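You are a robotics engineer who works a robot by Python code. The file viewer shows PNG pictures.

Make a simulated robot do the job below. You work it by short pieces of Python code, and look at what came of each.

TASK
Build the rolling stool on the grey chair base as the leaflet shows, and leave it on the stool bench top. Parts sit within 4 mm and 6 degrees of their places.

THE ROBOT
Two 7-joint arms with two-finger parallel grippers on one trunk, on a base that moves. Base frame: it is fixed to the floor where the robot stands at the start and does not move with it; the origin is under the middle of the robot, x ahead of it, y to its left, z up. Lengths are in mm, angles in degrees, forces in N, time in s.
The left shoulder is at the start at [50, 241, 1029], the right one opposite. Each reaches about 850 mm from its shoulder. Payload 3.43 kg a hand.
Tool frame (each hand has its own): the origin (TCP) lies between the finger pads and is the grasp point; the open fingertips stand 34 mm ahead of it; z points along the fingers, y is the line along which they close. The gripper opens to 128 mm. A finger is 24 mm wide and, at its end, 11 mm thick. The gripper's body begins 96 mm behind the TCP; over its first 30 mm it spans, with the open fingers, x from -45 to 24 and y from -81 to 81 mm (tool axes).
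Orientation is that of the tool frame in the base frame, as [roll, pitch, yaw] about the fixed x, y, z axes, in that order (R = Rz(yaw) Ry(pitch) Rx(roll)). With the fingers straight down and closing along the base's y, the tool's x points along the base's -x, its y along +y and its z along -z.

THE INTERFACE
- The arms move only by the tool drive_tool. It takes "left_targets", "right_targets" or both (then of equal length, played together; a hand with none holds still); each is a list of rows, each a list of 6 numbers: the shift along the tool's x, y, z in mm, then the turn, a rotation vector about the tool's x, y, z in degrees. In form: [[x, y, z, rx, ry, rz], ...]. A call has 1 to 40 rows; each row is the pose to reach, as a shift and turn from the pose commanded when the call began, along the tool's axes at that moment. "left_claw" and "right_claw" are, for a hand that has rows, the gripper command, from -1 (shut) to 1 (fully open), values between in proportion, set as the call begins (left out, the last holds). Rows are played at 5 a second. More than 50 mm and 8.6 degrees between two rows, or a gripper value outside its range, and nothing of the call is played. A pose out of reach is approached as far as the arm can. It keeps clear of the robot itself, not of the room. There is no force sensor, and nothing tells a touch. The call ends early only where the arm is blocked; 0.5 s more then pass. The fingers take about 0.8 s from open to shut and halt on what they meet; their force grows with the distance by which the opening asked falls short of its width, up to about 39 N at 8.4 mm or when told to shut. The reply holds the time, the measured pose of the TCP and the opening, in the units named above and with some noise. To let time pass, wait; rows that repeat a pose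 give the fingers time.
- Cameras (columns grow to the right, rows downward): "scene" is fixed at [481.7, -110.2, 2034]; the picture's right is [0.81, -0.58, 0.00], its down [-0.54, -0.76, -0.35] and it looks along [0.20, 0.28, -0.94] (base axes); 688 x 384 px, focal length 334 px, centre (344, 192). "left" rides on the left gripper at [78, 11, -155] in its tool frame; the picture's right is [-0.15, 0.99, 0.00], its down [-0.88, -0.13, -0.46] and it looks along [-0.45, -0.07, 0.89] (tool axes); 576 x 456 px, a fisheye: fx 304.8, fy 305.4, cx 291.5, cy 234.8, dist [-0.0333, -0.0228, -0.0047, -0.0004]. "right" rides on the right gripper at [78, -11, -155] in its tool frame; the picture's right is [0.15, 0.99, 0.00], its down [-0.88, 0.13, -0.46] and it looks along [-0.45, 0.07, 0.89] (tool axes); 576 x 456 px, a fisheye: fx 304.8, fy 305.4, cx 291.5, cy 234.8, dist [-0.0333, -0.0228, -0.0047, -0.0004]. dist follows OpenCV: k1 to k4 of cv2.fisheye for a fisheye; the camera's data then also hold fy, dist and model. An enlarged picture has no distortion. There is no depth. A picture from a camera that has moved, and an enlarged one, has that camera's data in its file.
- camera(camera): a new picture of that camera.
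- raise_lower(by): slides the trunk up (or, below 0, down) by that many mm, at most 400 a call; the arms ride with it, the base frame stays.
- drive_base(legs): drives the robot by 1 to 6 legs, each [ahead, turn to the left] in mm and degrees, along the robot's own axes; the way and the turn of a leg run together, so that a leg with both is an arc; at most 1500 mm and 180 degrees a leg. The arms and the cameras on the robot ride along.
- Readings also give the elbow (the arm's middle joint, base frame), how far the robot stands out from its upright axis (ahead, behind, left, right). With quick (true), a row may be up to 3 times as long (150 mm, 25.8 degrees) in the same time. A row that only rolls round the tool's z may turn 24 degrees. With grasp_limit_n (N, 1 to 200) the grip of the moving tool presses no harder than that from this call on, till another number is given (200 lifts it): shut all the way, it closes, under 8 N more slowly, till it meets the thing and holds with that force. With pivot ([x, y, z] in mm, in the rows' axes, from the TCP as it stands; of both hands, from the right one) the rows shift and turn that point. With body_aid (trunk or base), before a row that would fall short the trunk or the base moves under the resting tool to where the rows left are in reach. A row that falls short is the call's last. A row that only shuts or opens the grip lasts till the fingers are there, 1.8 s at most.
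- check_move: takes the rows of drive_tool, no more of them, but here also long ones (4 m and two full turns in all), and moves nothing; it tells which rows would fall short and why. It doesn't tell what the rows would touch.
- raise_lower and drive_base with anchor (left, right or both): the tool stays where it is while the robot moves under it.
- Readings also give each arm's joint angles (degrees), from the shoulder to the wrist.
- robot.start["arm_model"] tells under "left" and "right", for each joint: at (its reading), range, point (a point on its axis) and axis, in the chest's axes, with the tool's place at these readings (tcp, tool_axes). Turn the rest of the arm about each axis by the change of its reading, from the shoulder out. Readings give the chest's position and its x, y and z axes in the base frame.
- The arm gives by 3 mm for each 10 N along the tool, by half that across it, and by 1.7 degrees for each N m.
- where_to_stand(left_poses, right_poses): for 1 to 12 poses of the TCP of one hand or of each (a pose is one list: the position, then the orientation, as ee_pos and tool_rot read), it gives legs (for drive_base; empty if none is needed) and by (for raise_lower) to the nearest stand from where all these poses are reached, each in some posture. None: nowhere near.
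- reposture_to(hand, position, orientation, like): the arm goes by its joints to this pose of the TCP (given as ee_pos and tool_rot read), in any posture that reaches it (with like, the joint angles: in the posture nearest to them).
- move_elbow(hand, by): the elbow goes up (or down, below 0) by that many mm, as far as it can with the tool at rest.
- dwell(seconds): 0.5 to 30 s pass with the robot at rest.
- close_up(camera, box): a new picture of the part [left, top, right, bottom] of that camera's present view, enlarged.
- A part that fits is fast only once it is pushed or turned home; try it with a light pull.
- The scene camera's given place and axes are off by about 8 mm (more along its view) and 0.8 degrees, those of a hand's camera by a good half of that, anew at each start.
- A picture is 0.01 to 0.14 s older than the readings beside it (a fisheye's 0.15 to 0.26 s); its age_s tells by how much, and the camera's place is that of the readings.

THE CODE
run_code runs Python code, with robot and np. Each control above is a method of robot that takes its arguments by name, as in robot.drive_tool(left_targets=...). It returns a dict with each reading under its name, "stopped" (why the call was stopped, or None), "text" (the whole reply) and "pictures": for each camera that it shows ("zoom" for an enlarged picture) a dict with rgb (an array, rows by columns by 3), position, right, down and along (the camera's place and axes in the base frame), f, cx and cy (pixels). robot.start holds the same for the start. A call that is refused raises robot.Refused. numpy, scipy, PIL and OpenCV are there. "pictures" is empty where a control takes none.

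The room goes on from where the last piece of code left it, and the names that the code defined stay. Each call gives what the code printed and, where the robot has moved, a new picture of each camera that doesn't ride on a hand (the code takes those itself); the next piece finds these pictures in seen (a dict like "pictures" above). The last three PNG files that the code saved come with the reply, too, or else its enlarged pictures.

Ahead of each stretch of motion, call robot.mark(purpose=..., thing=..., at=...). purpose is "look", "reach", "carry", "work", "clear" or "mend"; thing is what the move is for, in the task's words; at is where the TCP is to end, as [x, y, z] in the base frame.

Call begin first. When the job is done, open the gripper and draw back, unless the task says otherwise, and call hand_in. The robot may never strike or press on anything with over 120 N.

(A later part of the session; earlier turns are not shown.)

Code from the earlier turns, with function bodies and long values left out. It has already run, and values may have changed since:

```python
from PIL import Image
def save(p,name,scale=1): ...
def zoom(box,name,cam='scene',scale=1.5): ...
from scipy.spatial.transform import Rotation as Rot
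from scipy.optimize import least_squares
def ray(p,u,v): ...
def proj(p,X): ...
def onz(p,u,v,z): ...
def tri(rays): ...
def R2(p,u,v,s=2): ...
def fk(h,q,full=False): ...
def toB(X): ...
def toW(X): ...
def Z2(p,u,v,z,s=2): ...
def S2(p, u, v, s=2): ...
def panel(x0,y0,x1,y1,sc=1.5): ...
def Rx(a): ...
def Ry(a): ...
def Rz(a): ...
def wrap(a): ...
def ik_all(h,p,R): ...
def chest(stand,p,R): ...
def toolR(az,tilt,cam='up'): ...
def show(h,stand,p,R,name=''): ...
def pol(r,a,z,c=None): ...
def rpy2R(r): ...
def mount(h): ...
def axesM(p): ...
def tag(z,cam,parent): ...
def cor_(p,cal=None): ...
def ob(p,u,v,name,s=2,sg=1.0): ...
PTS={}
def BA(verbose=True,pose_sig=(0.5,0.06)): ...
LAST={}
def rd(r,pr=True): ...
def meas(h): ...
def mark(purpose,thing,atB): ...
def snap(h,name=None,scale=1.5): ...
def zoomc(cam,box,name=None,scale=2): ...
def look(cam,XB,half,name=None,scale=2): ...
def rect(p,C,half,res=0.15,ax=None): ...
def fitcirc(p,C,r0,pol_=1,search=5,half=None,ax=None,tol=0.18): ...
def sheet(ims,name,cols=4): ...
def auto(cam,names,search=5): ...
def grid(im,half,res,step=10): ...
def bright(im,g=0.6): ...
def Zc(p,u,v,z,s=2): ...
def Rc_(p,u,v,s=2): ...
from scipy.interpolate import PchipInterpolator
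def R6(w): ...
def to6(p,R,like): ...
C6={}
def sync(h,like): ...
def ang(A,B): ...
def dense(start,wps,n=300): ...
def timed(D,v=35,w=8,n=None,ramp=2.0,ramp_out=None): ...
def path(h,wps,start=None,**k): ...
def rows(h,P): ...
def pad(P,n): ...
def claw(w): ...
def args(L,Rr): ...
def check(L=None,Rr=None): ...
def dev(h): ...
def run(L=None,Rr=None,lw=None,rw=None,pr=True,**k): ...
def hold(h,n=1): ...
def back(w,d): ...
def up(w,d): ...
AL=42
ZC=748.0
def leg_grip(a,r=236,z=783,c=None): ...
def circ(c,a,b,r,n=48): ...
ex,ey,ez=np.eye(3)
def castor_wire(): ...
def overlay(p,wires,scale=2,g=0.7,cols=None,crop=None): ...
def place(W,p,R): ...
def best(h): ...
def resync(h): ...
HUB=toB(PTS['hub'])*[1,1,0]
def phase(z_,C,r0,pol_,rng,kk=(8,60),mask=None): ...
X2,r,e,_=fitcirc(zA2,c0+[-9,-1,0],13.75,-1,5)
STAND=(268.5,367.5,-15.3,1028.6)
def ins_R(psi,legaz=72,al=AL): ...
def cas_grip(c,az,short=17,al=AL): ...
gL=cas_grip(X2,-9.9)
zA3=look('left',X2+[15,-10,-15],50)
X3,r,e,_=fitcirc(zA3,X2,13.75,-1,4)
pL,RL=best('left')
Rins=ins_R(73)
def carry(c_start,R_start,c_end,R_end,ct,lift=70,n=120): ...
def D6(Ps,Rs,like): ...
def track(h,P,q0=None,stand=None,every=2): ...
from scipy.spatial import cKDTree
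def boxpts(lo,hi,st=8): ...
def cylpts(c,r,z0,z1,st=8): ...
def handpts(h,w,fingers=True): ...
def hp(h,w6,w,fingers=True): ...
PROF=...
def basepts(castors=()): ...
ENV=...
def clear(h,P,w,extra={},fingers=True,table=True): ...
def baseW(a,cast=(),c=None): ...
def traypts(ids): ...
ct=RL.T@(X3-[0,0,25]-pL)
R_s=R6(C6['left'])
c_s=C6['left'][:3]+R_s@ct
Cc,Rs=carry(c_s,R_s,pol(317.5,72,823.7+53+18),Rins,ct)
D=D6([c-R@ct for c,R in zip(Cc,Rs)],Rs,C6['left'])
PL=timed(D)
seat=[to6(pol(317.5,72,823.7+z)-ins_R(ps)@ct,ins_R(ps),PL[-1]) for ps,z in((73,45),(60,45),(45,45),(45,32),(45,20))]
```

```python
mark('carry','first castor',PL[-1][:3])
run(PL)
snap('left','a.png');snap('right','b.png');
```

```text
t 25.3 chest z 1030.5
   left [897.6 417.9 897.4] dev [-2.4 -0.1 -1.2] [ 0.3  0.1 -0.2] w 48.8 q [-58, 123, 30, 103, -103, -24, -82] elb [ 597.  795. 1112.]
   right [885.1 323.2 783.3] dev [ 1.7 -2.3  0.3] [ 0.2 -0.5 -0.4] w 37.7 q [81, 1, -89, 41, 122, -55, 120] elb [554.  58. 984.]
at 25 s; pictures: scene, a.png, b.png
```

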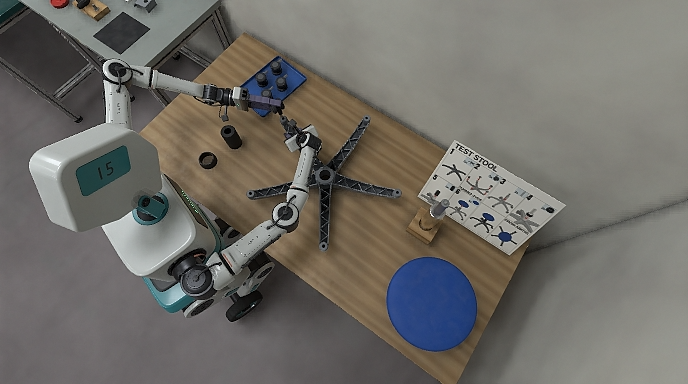

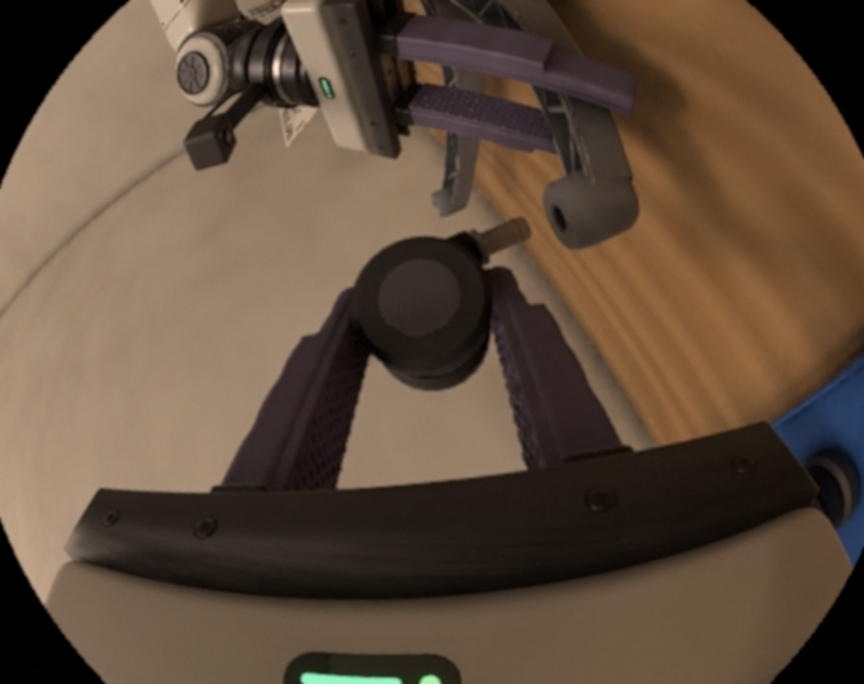

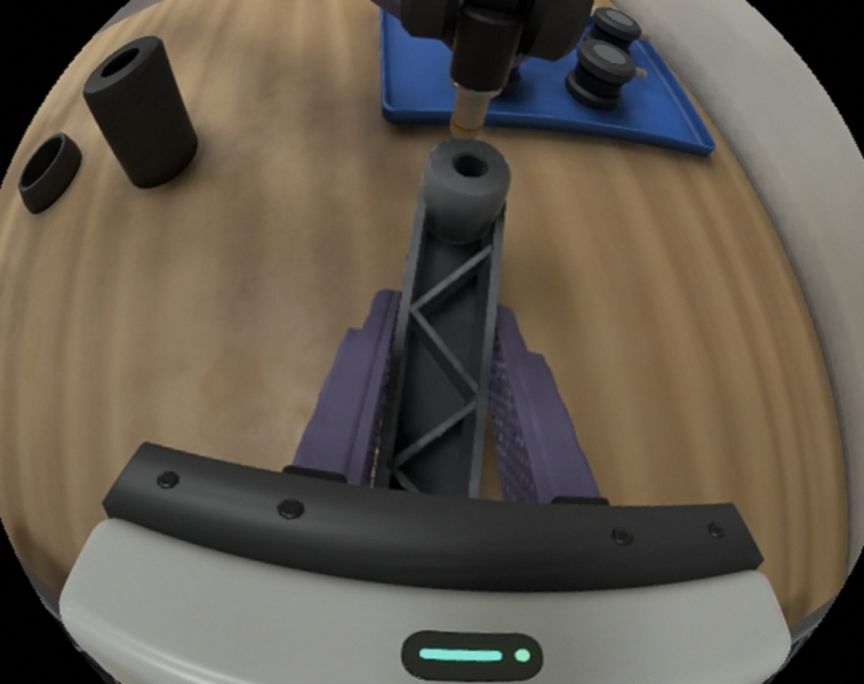

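```python
rh=Rz(72)@ex;th=Rz(162)@ex
def views(Sg,name='a.png',half=30,zc=10,fresh=True):
    global VL,VR
    if fresh: snap('left');snap('right')
    VL=look('left',Sg+[0,0,zc],half+6);VR=look('right',Sg+[0,0,zc],half+3)
    res=half/360
    a,_=rect(VL,Sg+[0,0,zc],half,res,(-rh,-ez));b,_=rect(VR,Sg+[0,0,zc],half,res,(-th,-ez))
    sheet([grid(bright(a),half,res,5),grid(bright(b),half,res,5)],name,2)
Sg=pol(297.5,72,823.7)
views(Sg,half=35,zc=15,fresh=False)
for z_ in (VL,VR):
    Xc,r,e,vis=fitcirc(z_,Sg-[0,0,1],5.75,1,5);print(Xc,r,e)
save(VL,'b.png',1.5);save(VR,'c.png',1.5)
```

```text
[906.1 380.9 822.7] 5.256682028436194 0.2414537041999978
[905.6 384.  822.7] 5.795833826401275 0.04163327127608625
at 25 s; pictures: a.png, b.png, c.png
```

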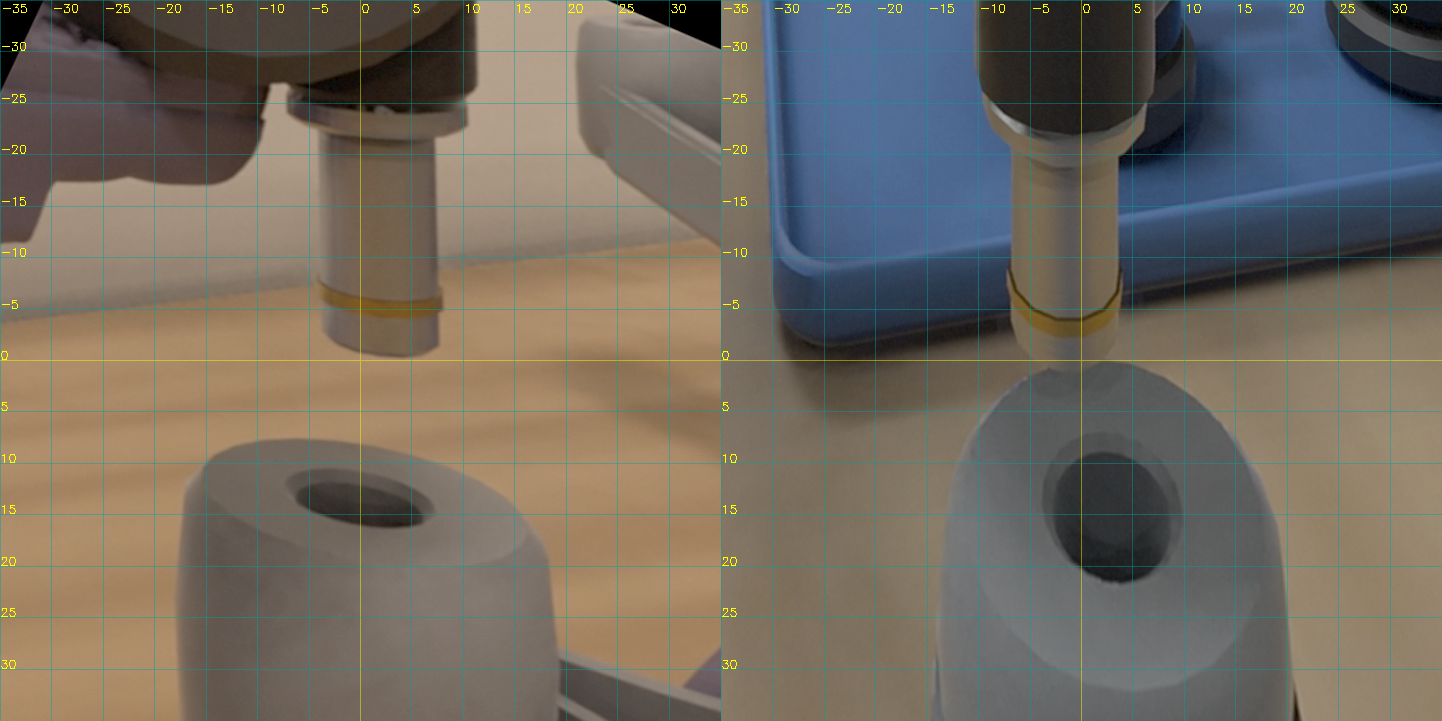

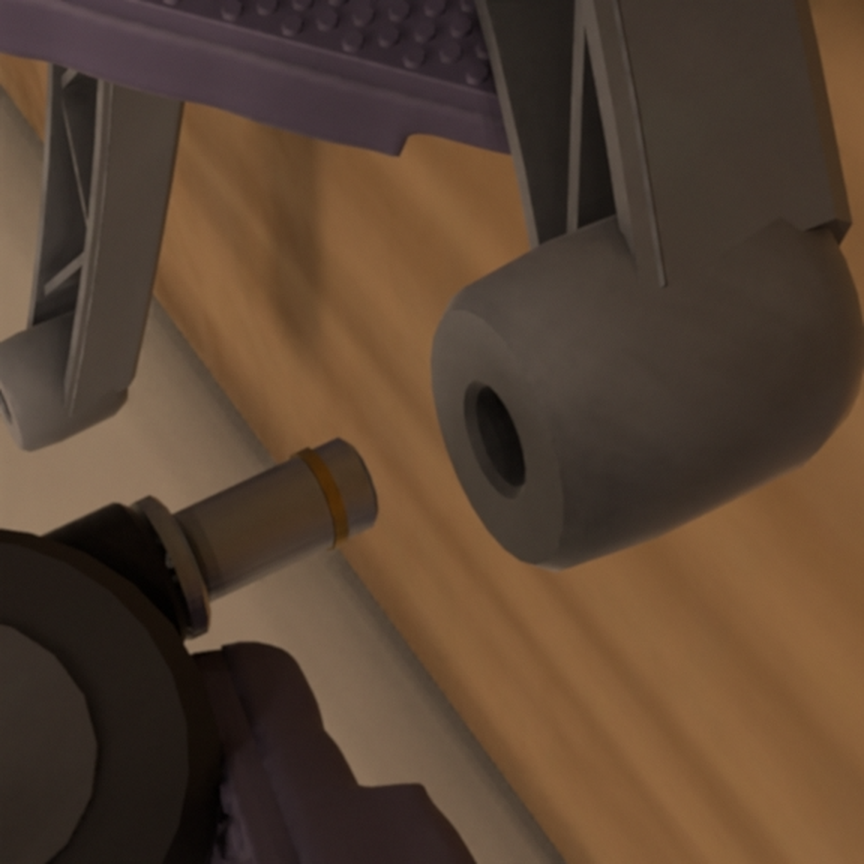

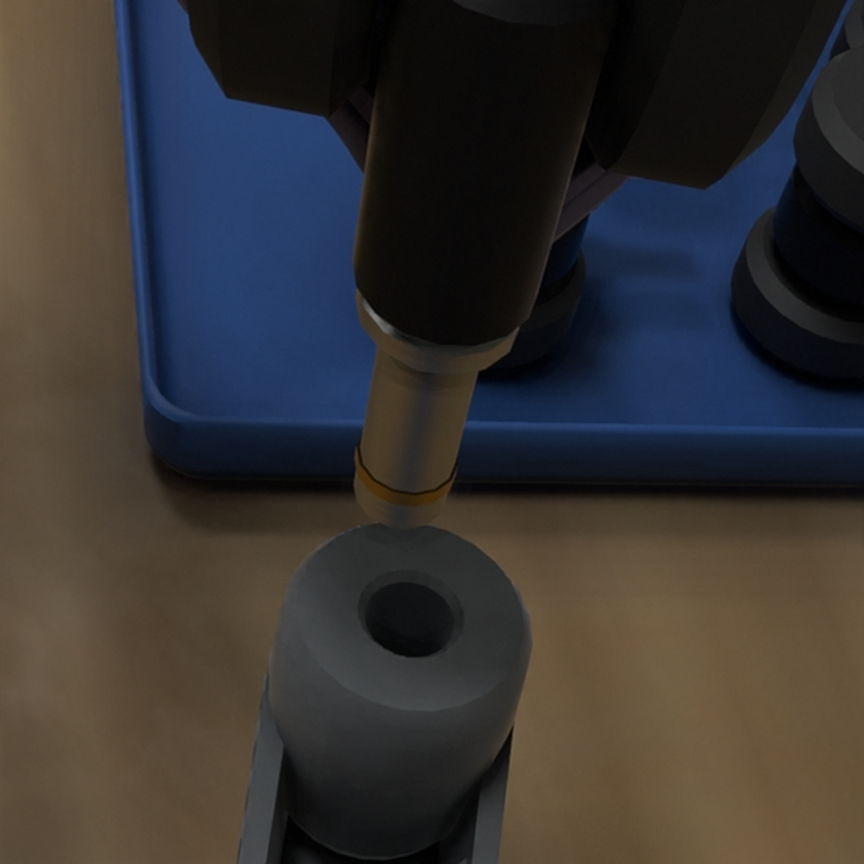

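```python
def rayrect(p,C,half,ax,px,py):
    X=C+((px-360)*ax[0]+(py-360)*ax[1])*half/360;o=toB(cor_(p)['position']);d=X-o;return o,d/np.linalg.norm(d)
def tri2(pl_,pr_,C,half): return tri([rayrect(VL,C,half,(-rh,-ez),*pl_),rayrect(VR,C,half,(-th,-ez),pr_[0]-721,pr_[1])])
Cv=Sg+[0,0,15]
ring=tri2((380.5,293),(1065,281),Cv,35);hole=tri2((360,497.5),(1111.5,506.5),Cv,35);col=tri2((377,110),(1065,106),Cv,35)
print(ring,hole,col);d=hole[0]-ring[0];print('radial',d@rh,'tang',d@th,'z',d[2]);print('stem dir',(ring[0]-col[0])@rh,(ring[0]-col[0])@th,(ring[0]-col[0])[2])
```

```text
(array([900.4, 384. , 846.3]), [0.6, 0.6]) (array([904.7, 382.5, 824.6]), [0.5, 0.5]) (array([900.6, 383.9, 863.6]), [0.3, 0.3])
radial -0.1283522852024396 tang -4.479210976548082 z -21.652876065699047
stem dir 0.006298377875696544 0.1538364002537748 -17.304956511419277
at 25 s; pictures: none, as the robot has not moved
```

```python
def shift(w,d): w=np.array(w,float);w[:3]+=d;return w
run(path('left',[shift(C6['left'],-4.5*th+0.1*rh-14*ez)],n=3))
Sg=np.array([904.7,382.5,824.6])
views(Sg,half=20,zc=5)
```

```text
t 26.1 chest z 1030.9
   left [902.9 418.5 884.2] dev [-1.4  1.8 -0.4] [ 0.3  0.1 -0.2] w 48.8 q [-59, 126, 28, 101, -100, -28, -84] elb [ 608.  782. 1111.]
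   right [885.  323.3 783.4] dev [ 1.6 -2.3  0.4] [ 0.2 -0.4 -0.4] w 37.7 q [81, 1, -89, 41, 122, -56, 120] elb [554.  55. 982.]
at 26 s; pictures: scene, a.png
```

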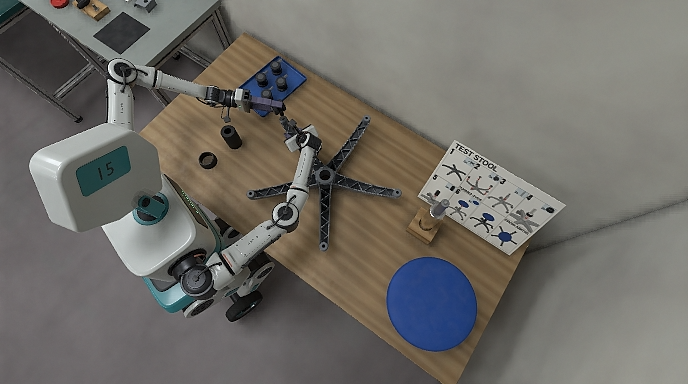

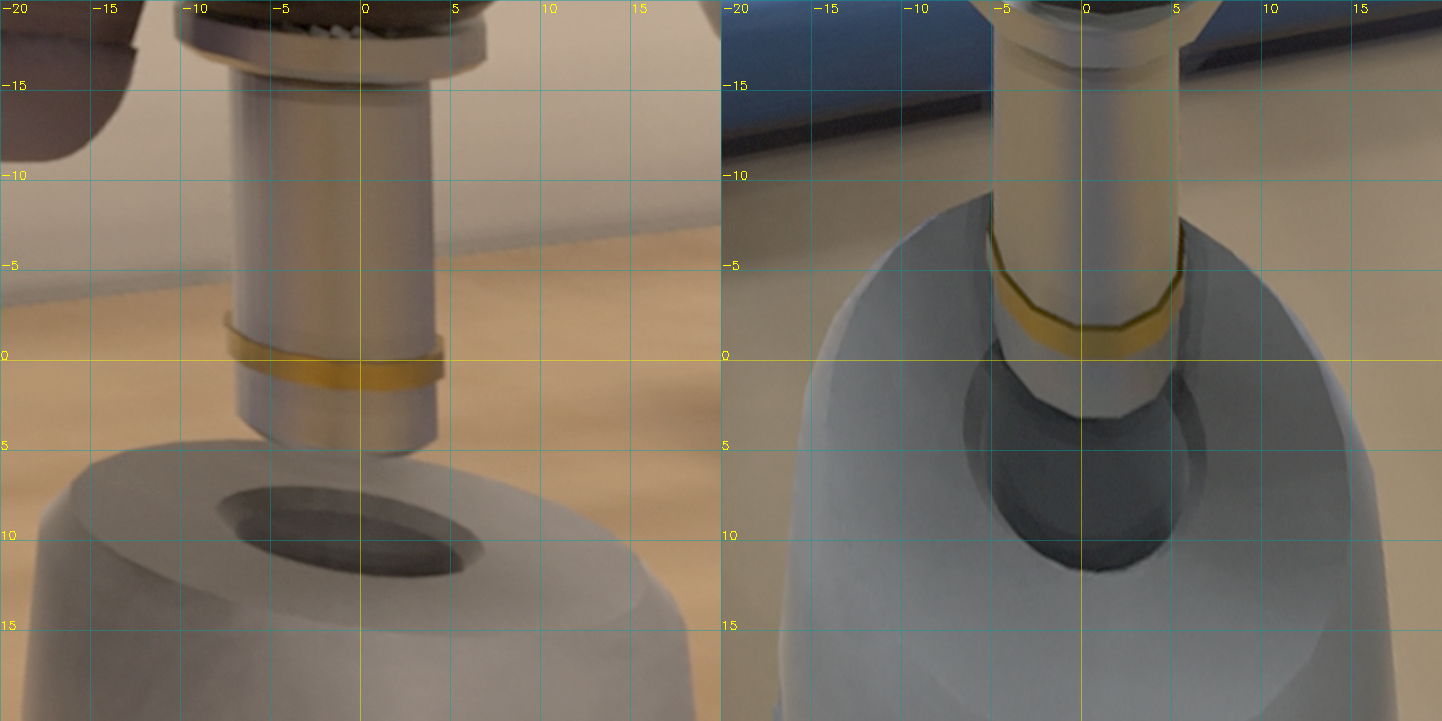

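```python
mark('work','first castor into its socket',shift(C6['left'],-30*ez)[:3])
w0=C6['left']
run(np.array([shift(w0,-0.5*rh-k*ez) for k in (2,4.5,6.5,8.5,11,13.5)]))
views(Sg,half=25,zc=5)
```

```text
t 27.7 chest z 1027.8
   left [902.3 415.3 871.5] dev [-1.8 -1.   0.4] [ 0.3  0.1 -0.2] w 48.8 q [-60, 128, 26, 101, -97, -31, -87] elb [ 615.  774. 1110.]
   right [885.  323.3 783.4] dev [ 1.6 -2.3  0.4] [ 0.2 -0.5 -0.4] w 37.7 q [82, 1, -89, 41, 122, -56, 120] elb [550.  53. 982.]
at 28 s; pictures: scene, a.png
```

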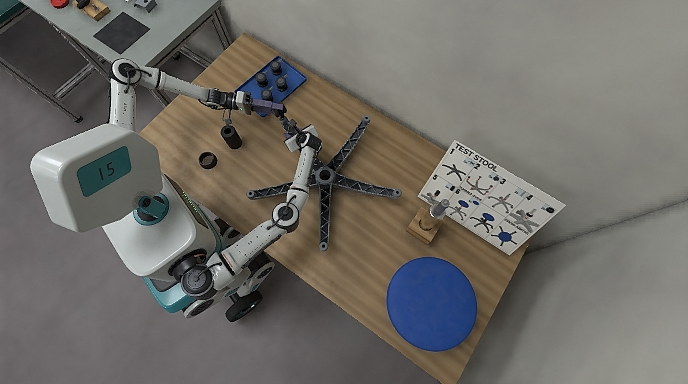

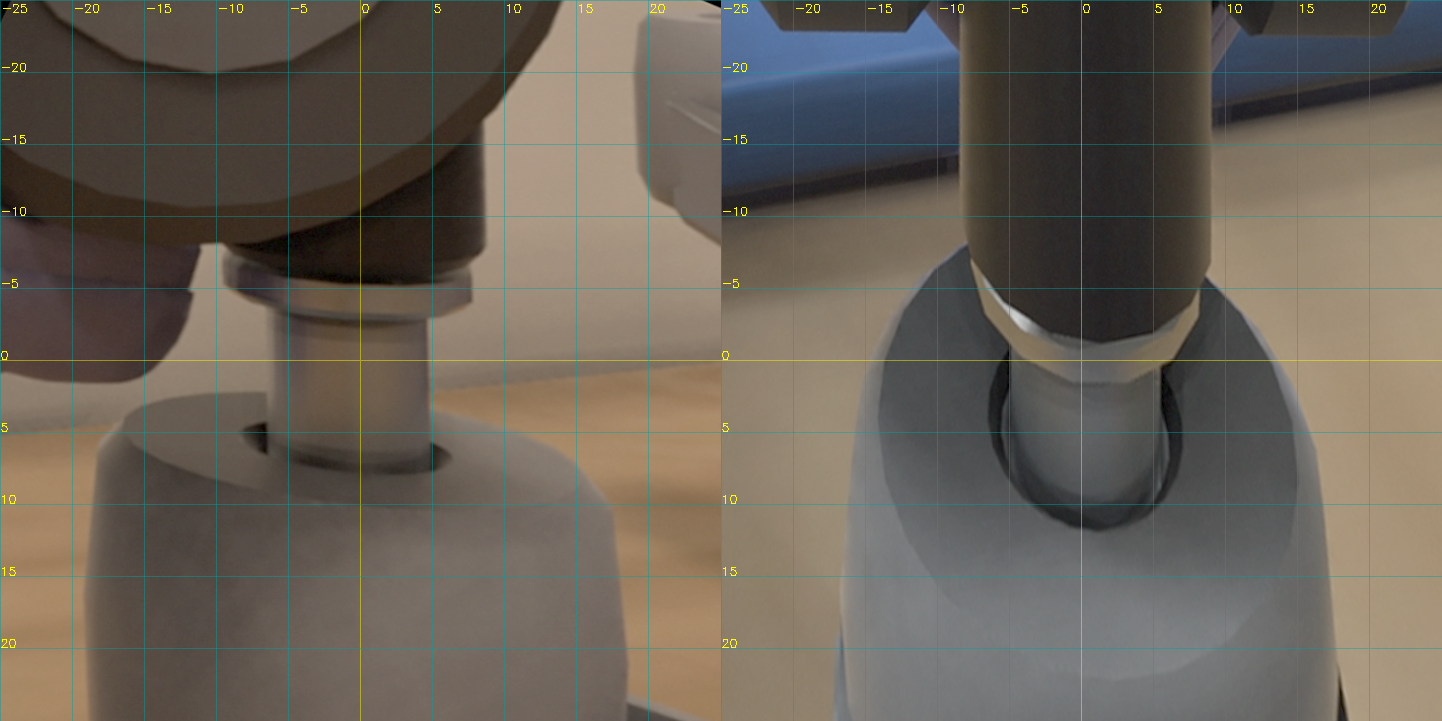

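```python
def about_axle(w,psi0,psi1,dz=0,n=40):
    R=R6(w);c=w[:3]+R@ct;Ps=[];Rs=[]
    for t in np.linspace(0,1,n):
        Rn=ins_R(psi0+(psi1-psi0)*t)@ins_R(psi0).T@R;Ps.append(c+dz*ez*np.clip((t-.35)/.65,0,1)-Rn@ct);Rs.append(Rn)
    return D6(Ps,Rs,w)
PL=timed(about_axle(C6['left'],73,46,-6),w=6)
PL=np.vstack([PL,shift(PL[-1],-3*ez),shift(PL[-1],-6*ez)])
check(PL);run(PL)
views(Sg,half=25,zc=5)
```

```text
every row is in reach
t 29.9 chest z 1027.9
   left [900.4 412.2 865.5] dev [-2.8 -1.2  1.5] [-0.3 -0.  -0.4] w 48.8 q [-48, 136, 19, 107, -70, -14, -122] elb [ 609.  741. 1167.]
   right [885.4 324.9 782.4] dev [ 2.  -0.6 -0.6] [-0.  -0.4 -0.6] w 37.7 q [81, 1, -89, 41, 122, -56, 120] elb [551.  55. 982.]
at 30 s; pictures: scene, a.png
```

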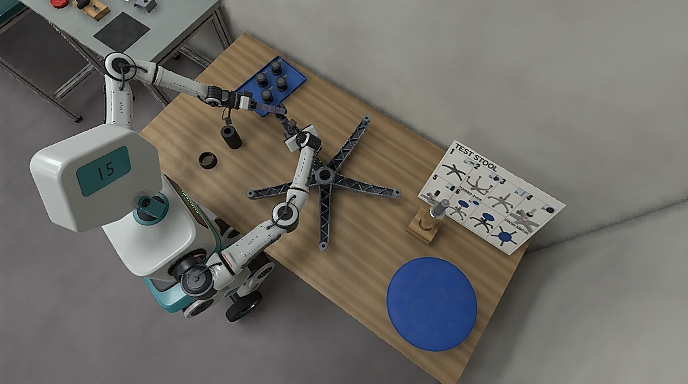

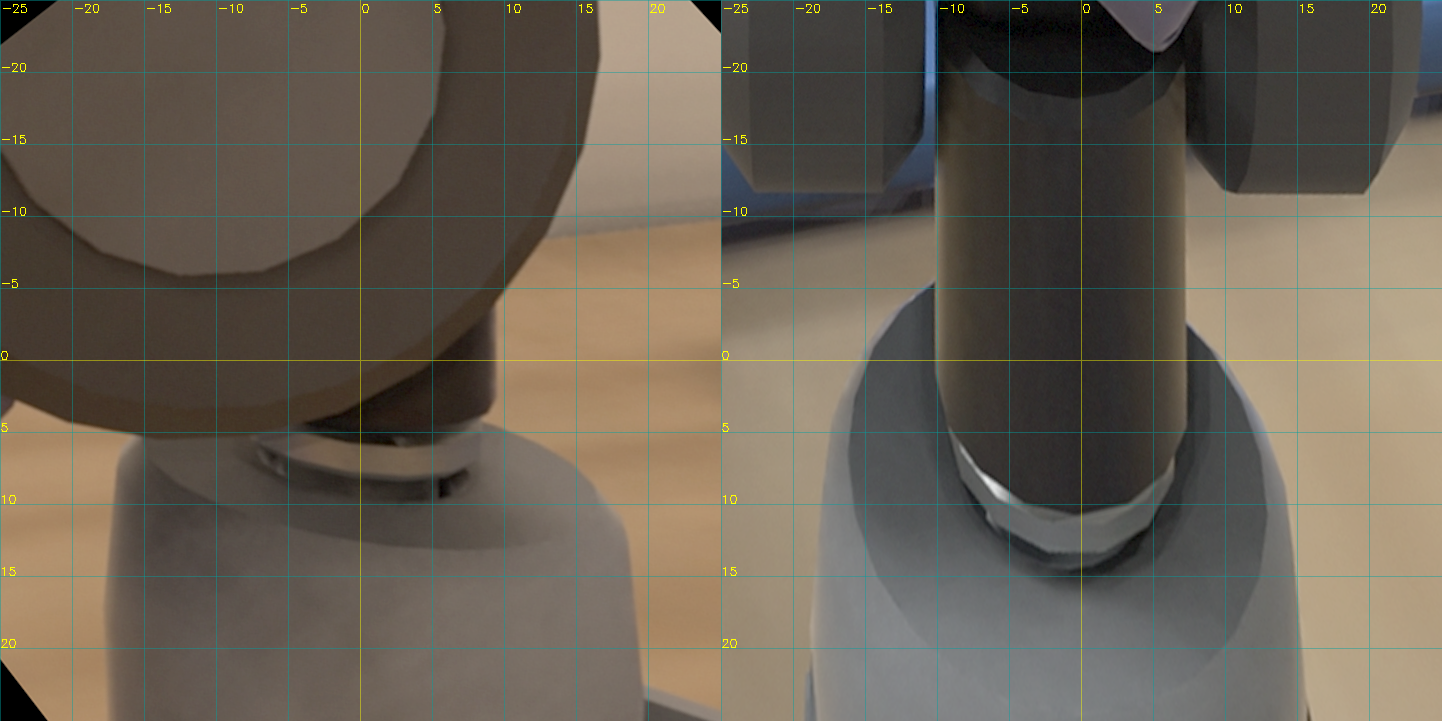

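```python
wS=C6['left'].copy()
run(np.array([shift(wS,-k*ez) for k in (2.5,5,7,7)]))
views(Sg-[0,0,5],half=25,zc=5)
```

```text
t 30.8 chest z 1027.9
   left [900.3 414.5 860.8] dev [-2.9  1.1  3.8] [-0.4  0.1 -0.3] w 48.8 q [-49, 137, 19, 106, -70, -15, -122] elb [ 610.  742. 1166.]
   right [885.6 324.7 780.3] dev [ 2.2 -0.8 -2.7] [-0.2 -0.2 -0.6] w 37.7 q [81, 0, -89, 40, 122, -56, 119] elb [555.  62. 983.]
at 31 s; pictures: scene, a.png
```

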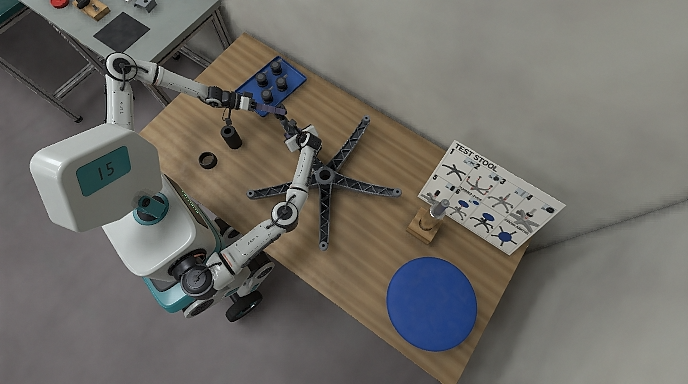

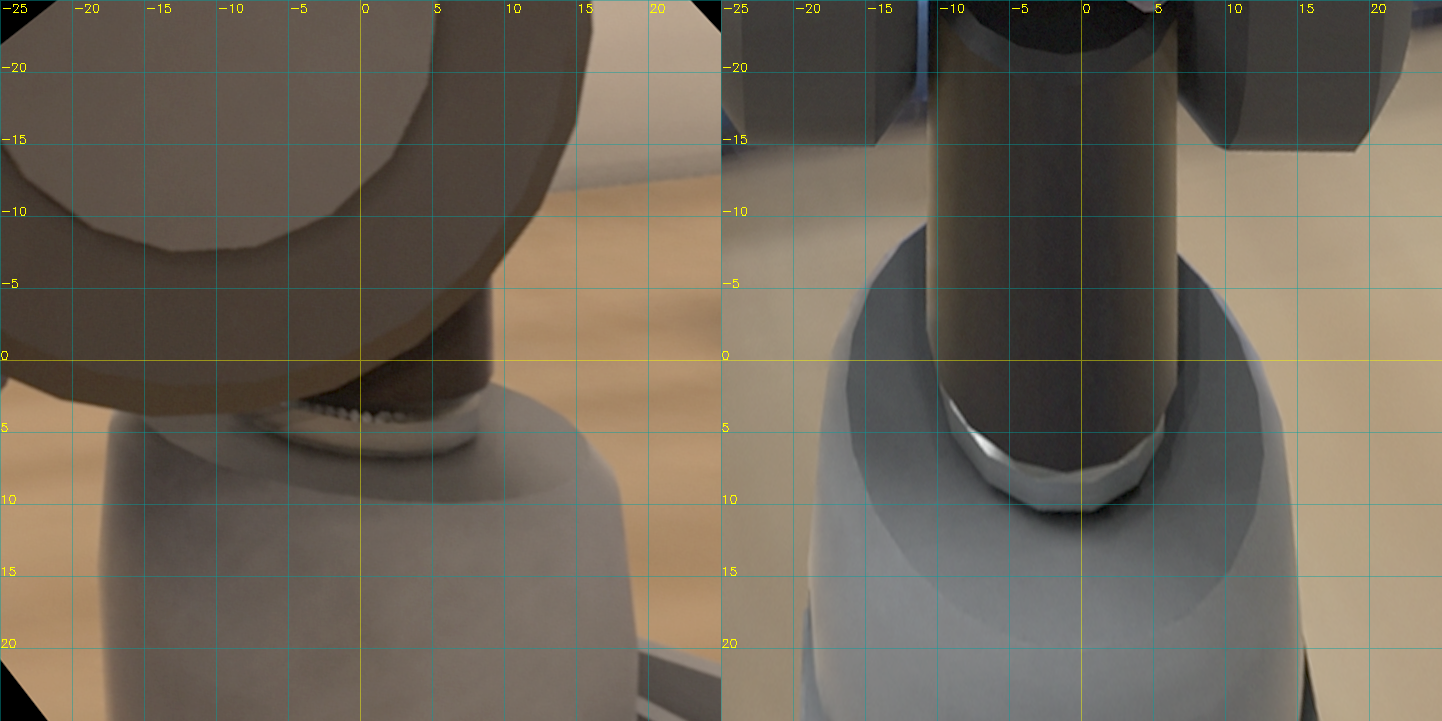

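```python
run(np.array([shift(wS,-k*ez) for k in (9.5,12,12)]))
views(Sg-[0,0,7],half=25,zc=5)
```

```text
t 31.7 chest z 1028.1
   left [902.2 413.9 856.1] dev [-1.   0.5  4.1] [-0.2  0.  -0.4] w 48.8 q [-50, 136, 20, 106, -69, -15, -124] elb [ 613.  739. 1162.]
   right [885.4 323.9 778.7] dev [ 2.  -1.7 -4.3] [-0.1 -0.1 -0.6] w 37.7 q [81, 0, -89, 40, 122, -56, 119] elb [553.  59. 982.]
at 32 s; pictures: scene, a.png
```

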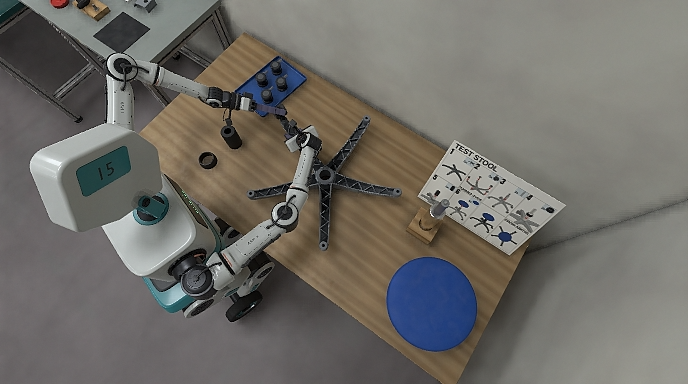

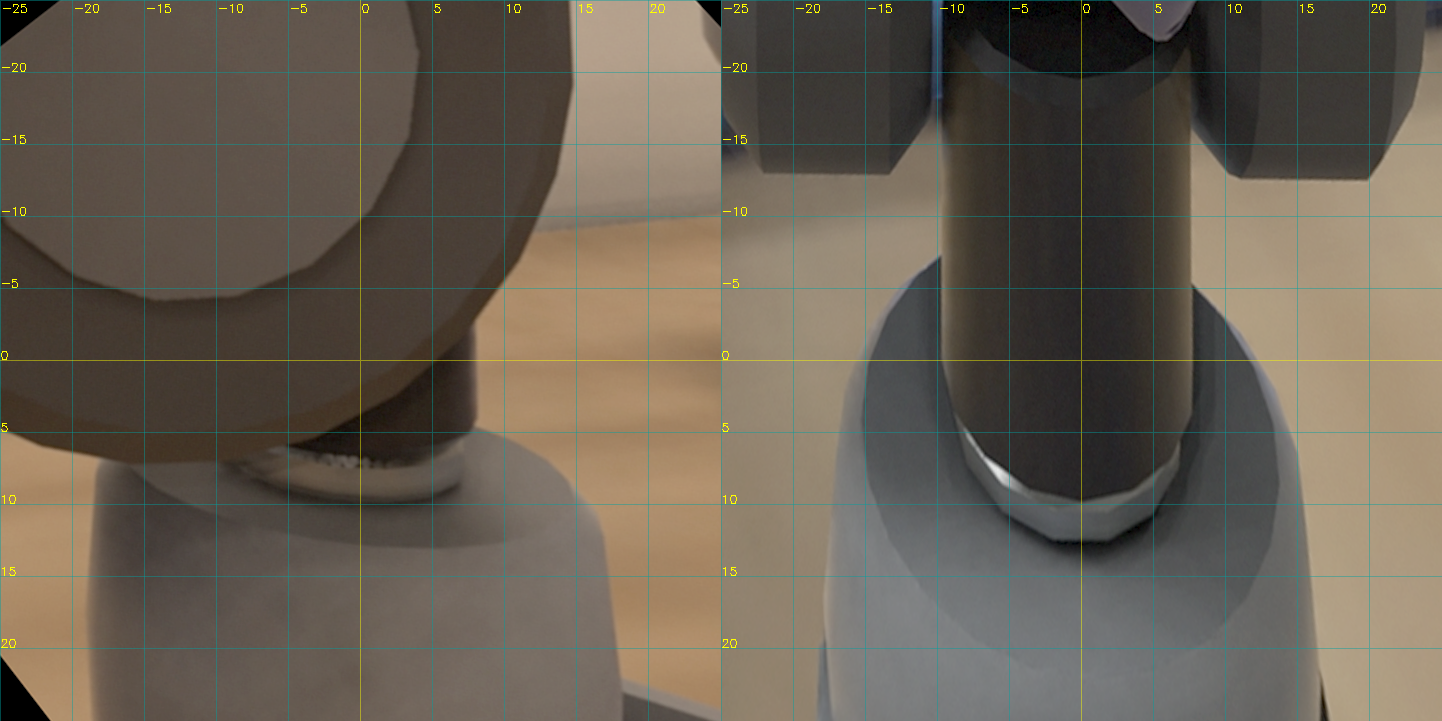

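```python
run(np.array([shift(wS,k*ez) for k in (-6,0,3.5,6,6)]))
views(Sg+[0,0,2],half=25,zc=5)
```

```text
t 32.9 chest z 1028.1
   left [900.6 412.6 866.9] dev [-2.6 -0.8 -3.1] [ 0.3 -0.1 -0.2] w 48.8 q [-48, 137, 19, 107, -68, -14, -124] elb [ 609.  741. 1169.]
   right [886.  324.2 783.9] dev [ 2.6 -1.4  0.9] [ 0.6 -0.5 -0.4] w 37.7 q [81, 1, -89, 41, 122, -56, 119] elb [552.  58. 983.]
at 33 s; pictures: scene, a.png
```

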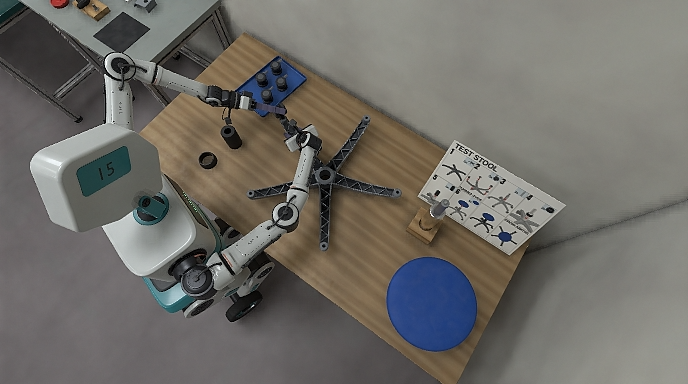

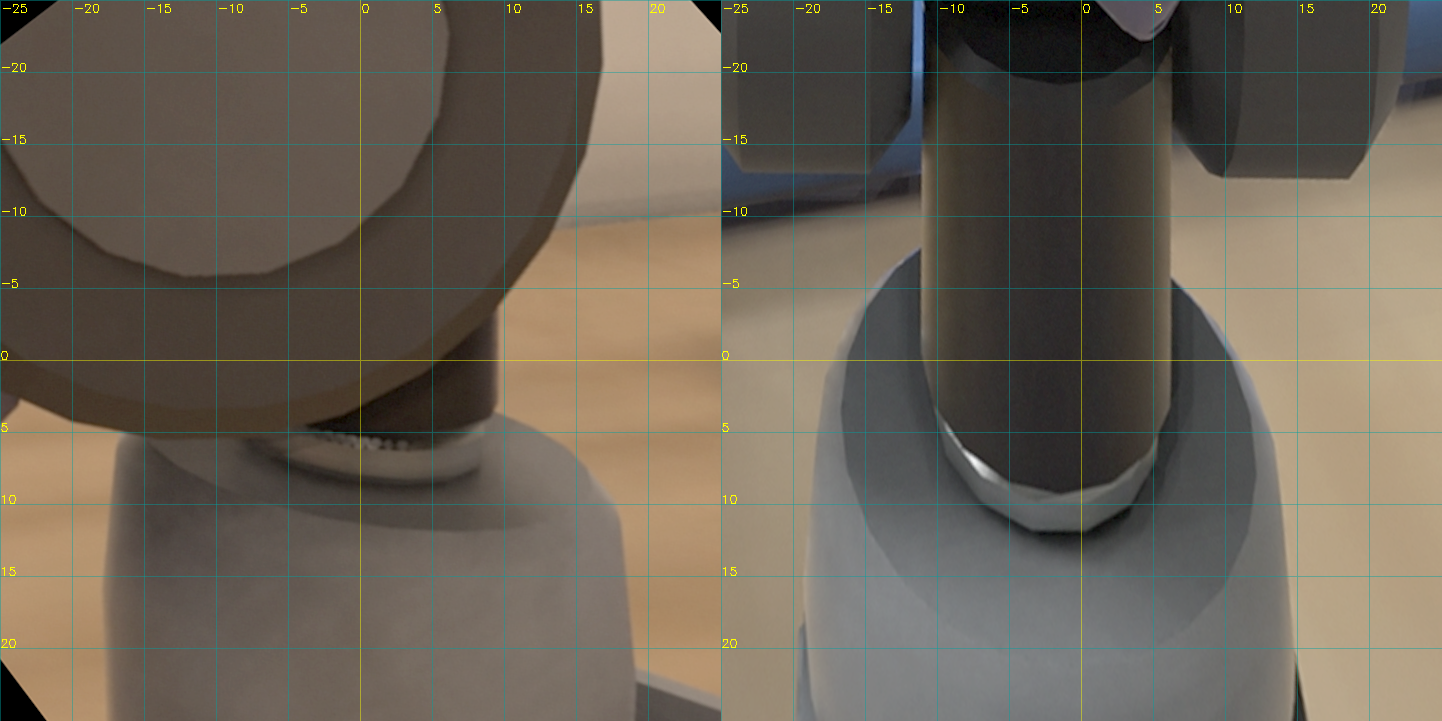

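```python
def slerp_path(w0,w1,via=None,n=100,t0=0.0,t1=1.0,tv=None):
    """position through via points (pchip), orientation slerp between t0 and t1"""
    P=np.array([w0[:3]]+list(via or [])+[w1[:3]]);d=np.r_[0,np.cumsum(np.linalg.norm(np.diff(P,axis=0),axis=1))];tt=d/d[-1] if tv is None else np.r_[0,tv,1]
    t=np.linspace(0,1,n);Ra,Rb=R6(w0),R6(w1);rv=Rot.from_matrix(Rb@Ra.T).as_rotvec()
    return D6(PchipInterpolator(tt,P)(t),[Rot.from_rotvec(rv*x).as_matrix()@Ra for x in np.clip((t-t0)/(t1-t0),0,1)],np.array(w0))
def plan_next(i,az,al=AL):
    g=cas_grip(toB(PTS[f'c{i}']),az,al=al);w0=C6['left']
    PL=timed(slerp_path(w0,back(g,70),via=[back(w0,45)[:3],back(g,120)[:3]],t0=.12,t1=.95,tv=[.2,.75]))
    r0=C6['right'];a0=r0[3]
    wps=[back(leg_grip(a),d) for a,d in((a0+4,55),(a0+24,75),(a0+48,75),(a0+72,65))]
    PR=path('right',wps,n=len(PL))
    return g,PL,PR
wN=shift(wS,1*ez);run(np.array([wN]),pr=False)
gL,PL,PR=plan_next(3,22)
clear('left',PL[3:],64,{'base':baseW(72,[0]),'tray':traypts([1,2,3,4])});clear('right',PR[3:],60,{'base':baseW(72,[0])})
print(len(PL),min(cKDTree(hp('right',b,60)).query(hp('left',a,64))[0].min() for a,b in zip(PL,PR)))
track('left',PL,every=4);check(PL,PR)
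```

```text
left {'sleeve': (1, 8), 'ring': (120, 10), 'lift': (693, 0), 'base': (4, 0), 'tray': (27, 22), 'bench': (59, 22)}
right {'sleeve': (190, 4), 'ring': (266, 16), 'lift': (376, 10), 'base': (4, 0), 'bench': (62, 0)}
26 87.36964935141981
0 [-47, 132, 22, 109, -64, -11, -131] psi 132.0 jump 7
4 [-42, 126, 16, 121, -31, -25, -147] psi 129.0 jump 6
8 [-48, 127, 19, 127, -17, -48, -134] psi 129.0 jump 6
12 [-54, 132, 26, 128, 0, -66, -115] psi 129.0 jump 5
16 [-56, 138, 32, 125, 21, -73, -94] psi 129.0 jump 6
20 [-58, 140, 39, 116, 43, -72, -80] psi 126.0 jump 5
24 [-60, 142, 42, 102, 63, -65, -71] psi 126.0 jump 3
25 [-61, 142, 42, 101, 62, -64, -71] psi 126.0 jump 1
every row is in reach
at 33 s; pictures: scene
```

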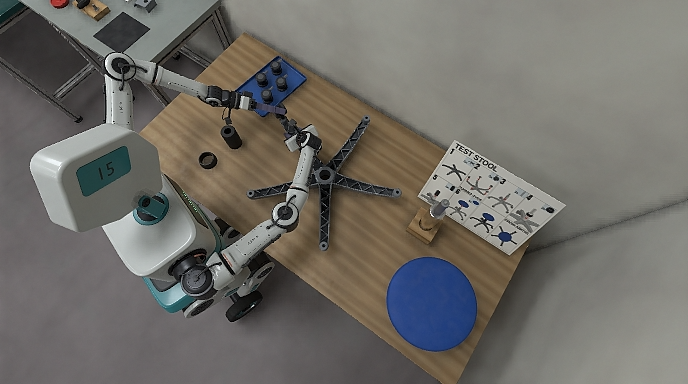

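```python
def plan_next(i,az,al=AL):
    g=cas_grip(toB(PTS[f'c{i}']),az,al=al);w0=C6['left'];pre=back(g,70)
    v1=back(w0,42)[:3]+[0,0,6];v3=back(g,125)[:3];v2=(v1+v3)/2;v2[2]=900
    PL=timed(slerp_path(w0,pre,via=[v1,v2,v3],t0=.12,t1=.9,tv=[.2,.48,.8]))
    r0=C6['right'];a0=r0[3]
    wps=[back(leg_grip(a),d) for a,d in((a0+2,55),(a0+24,75),(a0+48,75),(a0+72,65))]
    PR=path('right',wps,n=len(PL))
    return g,PL,PR
gL,PL,PR=plan_next(3,22)
clear('left',PL[5:],64,{'base':baseW(72,[0]),'tray':traypts([1,2,3,4])});clear('right',PR[5:],60,{'base':baseW(72,[0])})
check(PL,PR)
```

```text
left {'sleeve': (21, 6), 'ring': (144, 7), 'lift': (708, 17), 'base': (4, 20), 'tray': (27, 20), 'bench': (59, 20)}
right {'sleeve': (190, 3), 'ring': (266, 14), 'lift': (376, 9), 'base': (14, 0), 'bench': (76, 0)}
every row is in reach
at 33 s; pictures: scene
```

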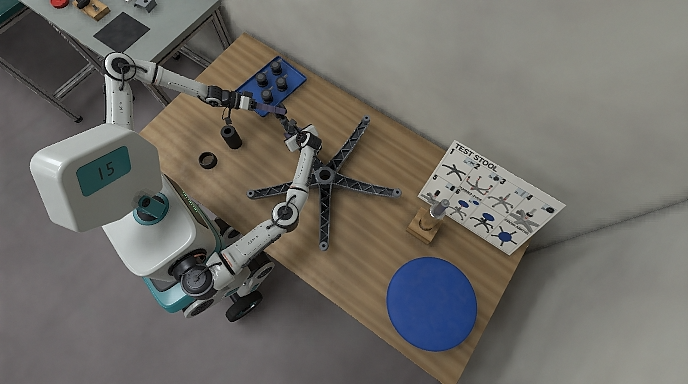

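```python
def plan_next(i,az,al=AL):
    g=cas_grip(toB(PTS[f'c{i}']),az,al=al);w0=C6['left'];pre=up(back(g,15),50)
    v1=back(w0,42)[:3]+[0,0,6];v3=pre[:3]+[-12,8,45];v2=(v1+v3)/2+[-5,12,0];v2[2]=900
    PL=timed(slerp_path(w0,pre,via=[v1,v2,v3],t0=.12,t1=.92,tv=[.2,.48,.8]))
    r0=C6['right'];a0=r0[3]
    wps=[back(leg_grip(a),d) for a,d in((a0+2,55),(a0+24,75),(a0+48,75),(a0+72,65))]
    PR=path('right',wps,n=len(PL))
    return g,PL,PR
gL,PL,PR=plan_next(3,22)
clear('left',PL[5:],66,{'base':baseW(72,[0]),'tray':traypts([1,2,3,4])});clear('left',path('left',[gL],start=PL[-1]),66,{'base':baseW(72,[0]),'tray':traypts([1,2,4])})
check(PL,PR)
```

```text
left {'sleeve': (29, 1), 'ring': (160, 2), 'lift': (716, 0), 'base': (5, 20), 'tray': (18, 20), 'bench': (68, 20)}
left {'sleeve': (60, 3), 'ring': (205, 3), 'lift': (723, 3), 'base': (1, 1), 'tray': (35, 3), 'bench': (7, 3)}
every row is in reach
at 33 s; pictures: scene
```

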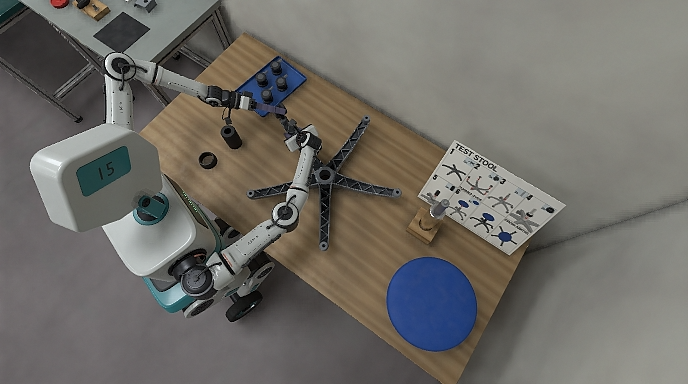

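```python
def plan_next(i,az,al=AL,hgt=105):
    g=cas_grip(toB(PTS[f'c{i}']),az,al=al);w0=C6['left'];pre=up(back(g,15),hgt)
    v1=back(w0,42)[:3]+[0,0,6];v2=(v1+pre[:3])/2+[-12,12,0];v2[2]=902
    PL=timed(slerp_path(w0,pre,via=[v1,v2],t0=.12,t1=1,tv=[.22,.6]))
    r0=C6['right'];a0=r0[3]
    wps=[back(leg_grip(a),d) for a,d in((a0+2,55),(a0+24,75),(a0+48,75),(a0+72,65))]
    PR=path('right',wps,n=len(PL))
    return g,PL,PR
gL,PL,PR=plan_next(3,22)
clear('left',PL[5:],66,{'base':baseW(72,[0]),'tray':traypts([1,2,3,4])});clear('left',path('left',[gL],start=PL[-1]),66,{'base':baseW(0,[0]),'tray':traypts([1,2,4])})
print(len(PL),min(cKDTree(hp('right',b,60)).query(hp('left',a,64))[0].min() for a,b in zip(PL,PR)))
mark('clear','first castor',back(C6['left'],42)[:3])
run(hold('left'),hold('right'),lw=64,rw=60,pr=False)
mark('reach','second castor and the next leg',gL[:3])
run(PL,PR)
snap('left','a.png');snap('right','b.png');
```

```text
left {'sleeve': (26, 6), 'ring': (155, 6), 'lift': (713, 0), 'base': (5, 0), 'tray': (71, 19), 'bench': (120, 5)}
left {'sleeve': (60, 5), 'ring': (205, 5), 'lift': (723, 5), 'base': (33, 5), 'tray': (35, 5), 'bench': (7, 5)}
25 87.29242886161155
t 39.6 chest z 1030.6
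   left [960.7 546.8 876.2] dev [-1.8 -1.7 -0.6] [-0.1 -0.3 -0.2] w 63.7 q [-60, 139, 50, 94, 67, -68, -86] elb [ 636.  719. 1141.]
   right [658.  211.6 828.4] dev [ 1.3 -1.2 -0.6] [ 0.1 -0.2 -0. ] w 59.6 q [85, 17, -88, 63, 128, -104, 72] elb [ 526.  -26. 1005.]
at 40 s; pictures: scene, a.png, b.png
```

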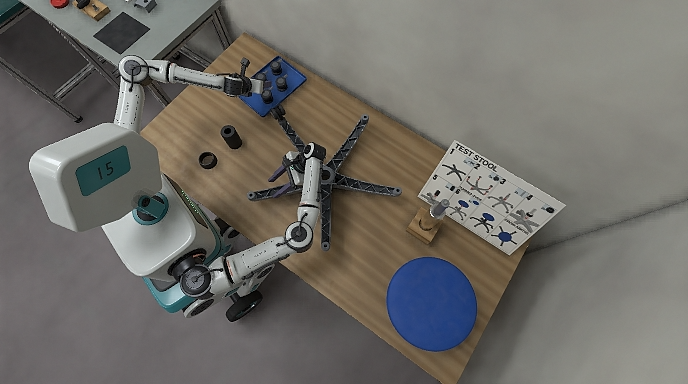

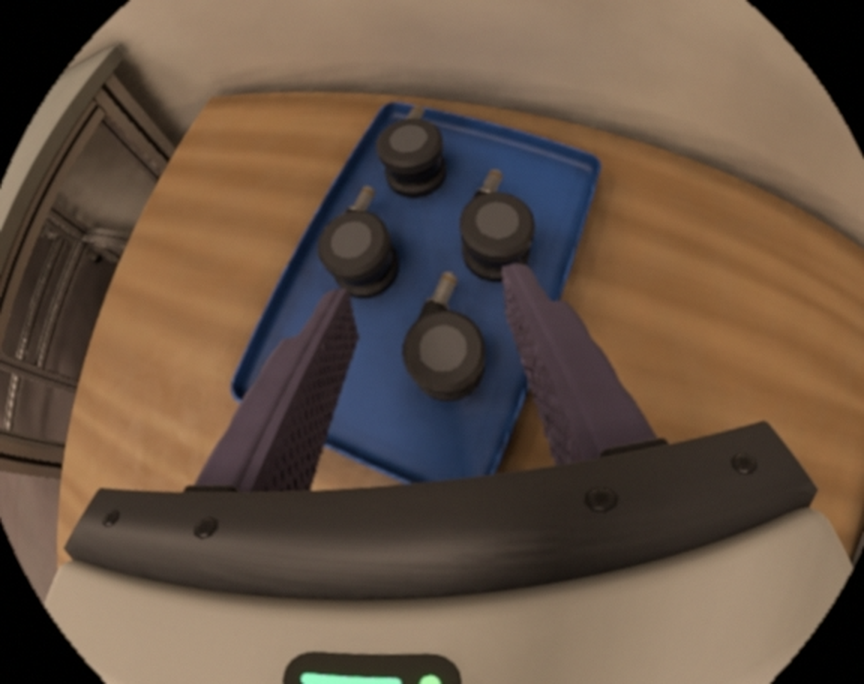

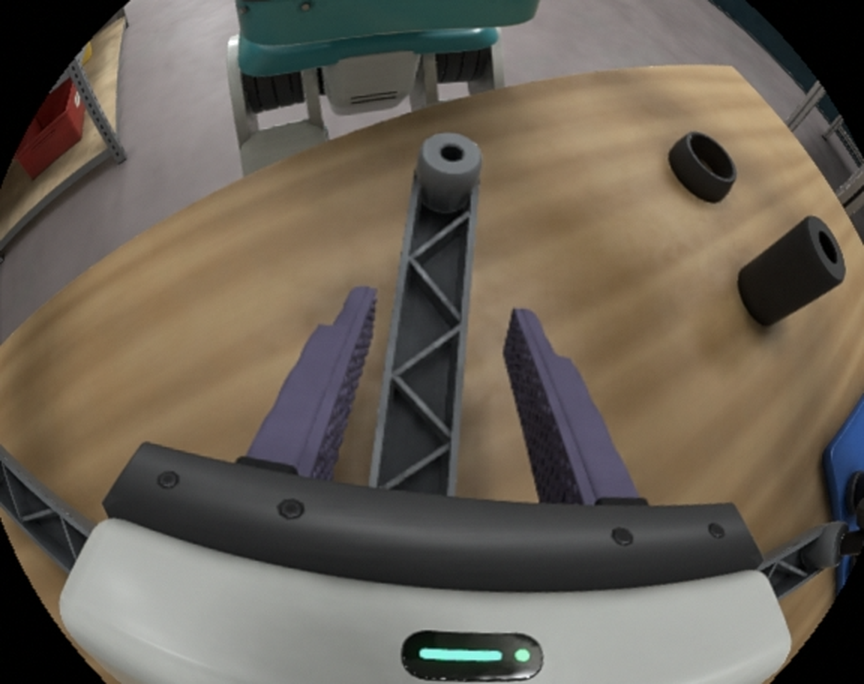

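```python
def base_fit(a0,legs,hub=None,search=9):
    """legs: indices k of free sockets at a0+72k, seen by the scene camera"""
    hub=HUB if hub is None else hub;ob_=[];vs=[]
    for k in legs:
        C=pol(297.5,a0+72*k,822.8,hub);z_=look('scene',C,36);Xc,r,e,vis=fitcirc(z_,C,5.75,1,search);vs.append(vis)
        if e<0.15 and abs(r-5.75)<.35: ob_.append((k,Xc))
        else: print('skip',k,r,e)
    s=least_squares(lambda x:np.hstack([(pol(297.5,x[2]+72*k,0,x)-X)[:2] for k,X in ob_]),[hub[0],hub[1],a0])
    print('base',s.x,'res',s.fun);return np.r_[s.x[:2],0],s.x[2],vs
Hn,an,vs=base_fit(72,[1,2,3,4])
C=pol(297.5,an+72,822.8,Hn);z_=look('right',C,30);Xc,r,e,vis=fitcirc(z_,C,5.75,1,5);print('right cam',Xc-C,r,e)
C=toB(PTS['c3']);z_=look('left',C,40);Xc3,r,e,vis=fitcirc(z_,C,13.75,-1,5);print('left cam',Xc3-C,r,e)
look('scene',pol(310,72,850),60,'a.png',1.5);
```

```text
skip 2 6.195192083063002 0.13121164964626822
base [810.  101.9  73.1] res [-0.  -0.  -0.1 -0.   0.1  0. ]
right cam [ 2.2 -1.   0. ] 5.66718827985342 0.003750753016680264
left cam [ 0.3 -1.2  0. ] 13.713852588670333 0.042794421973050265
at 40 s; pictures: a.png
```

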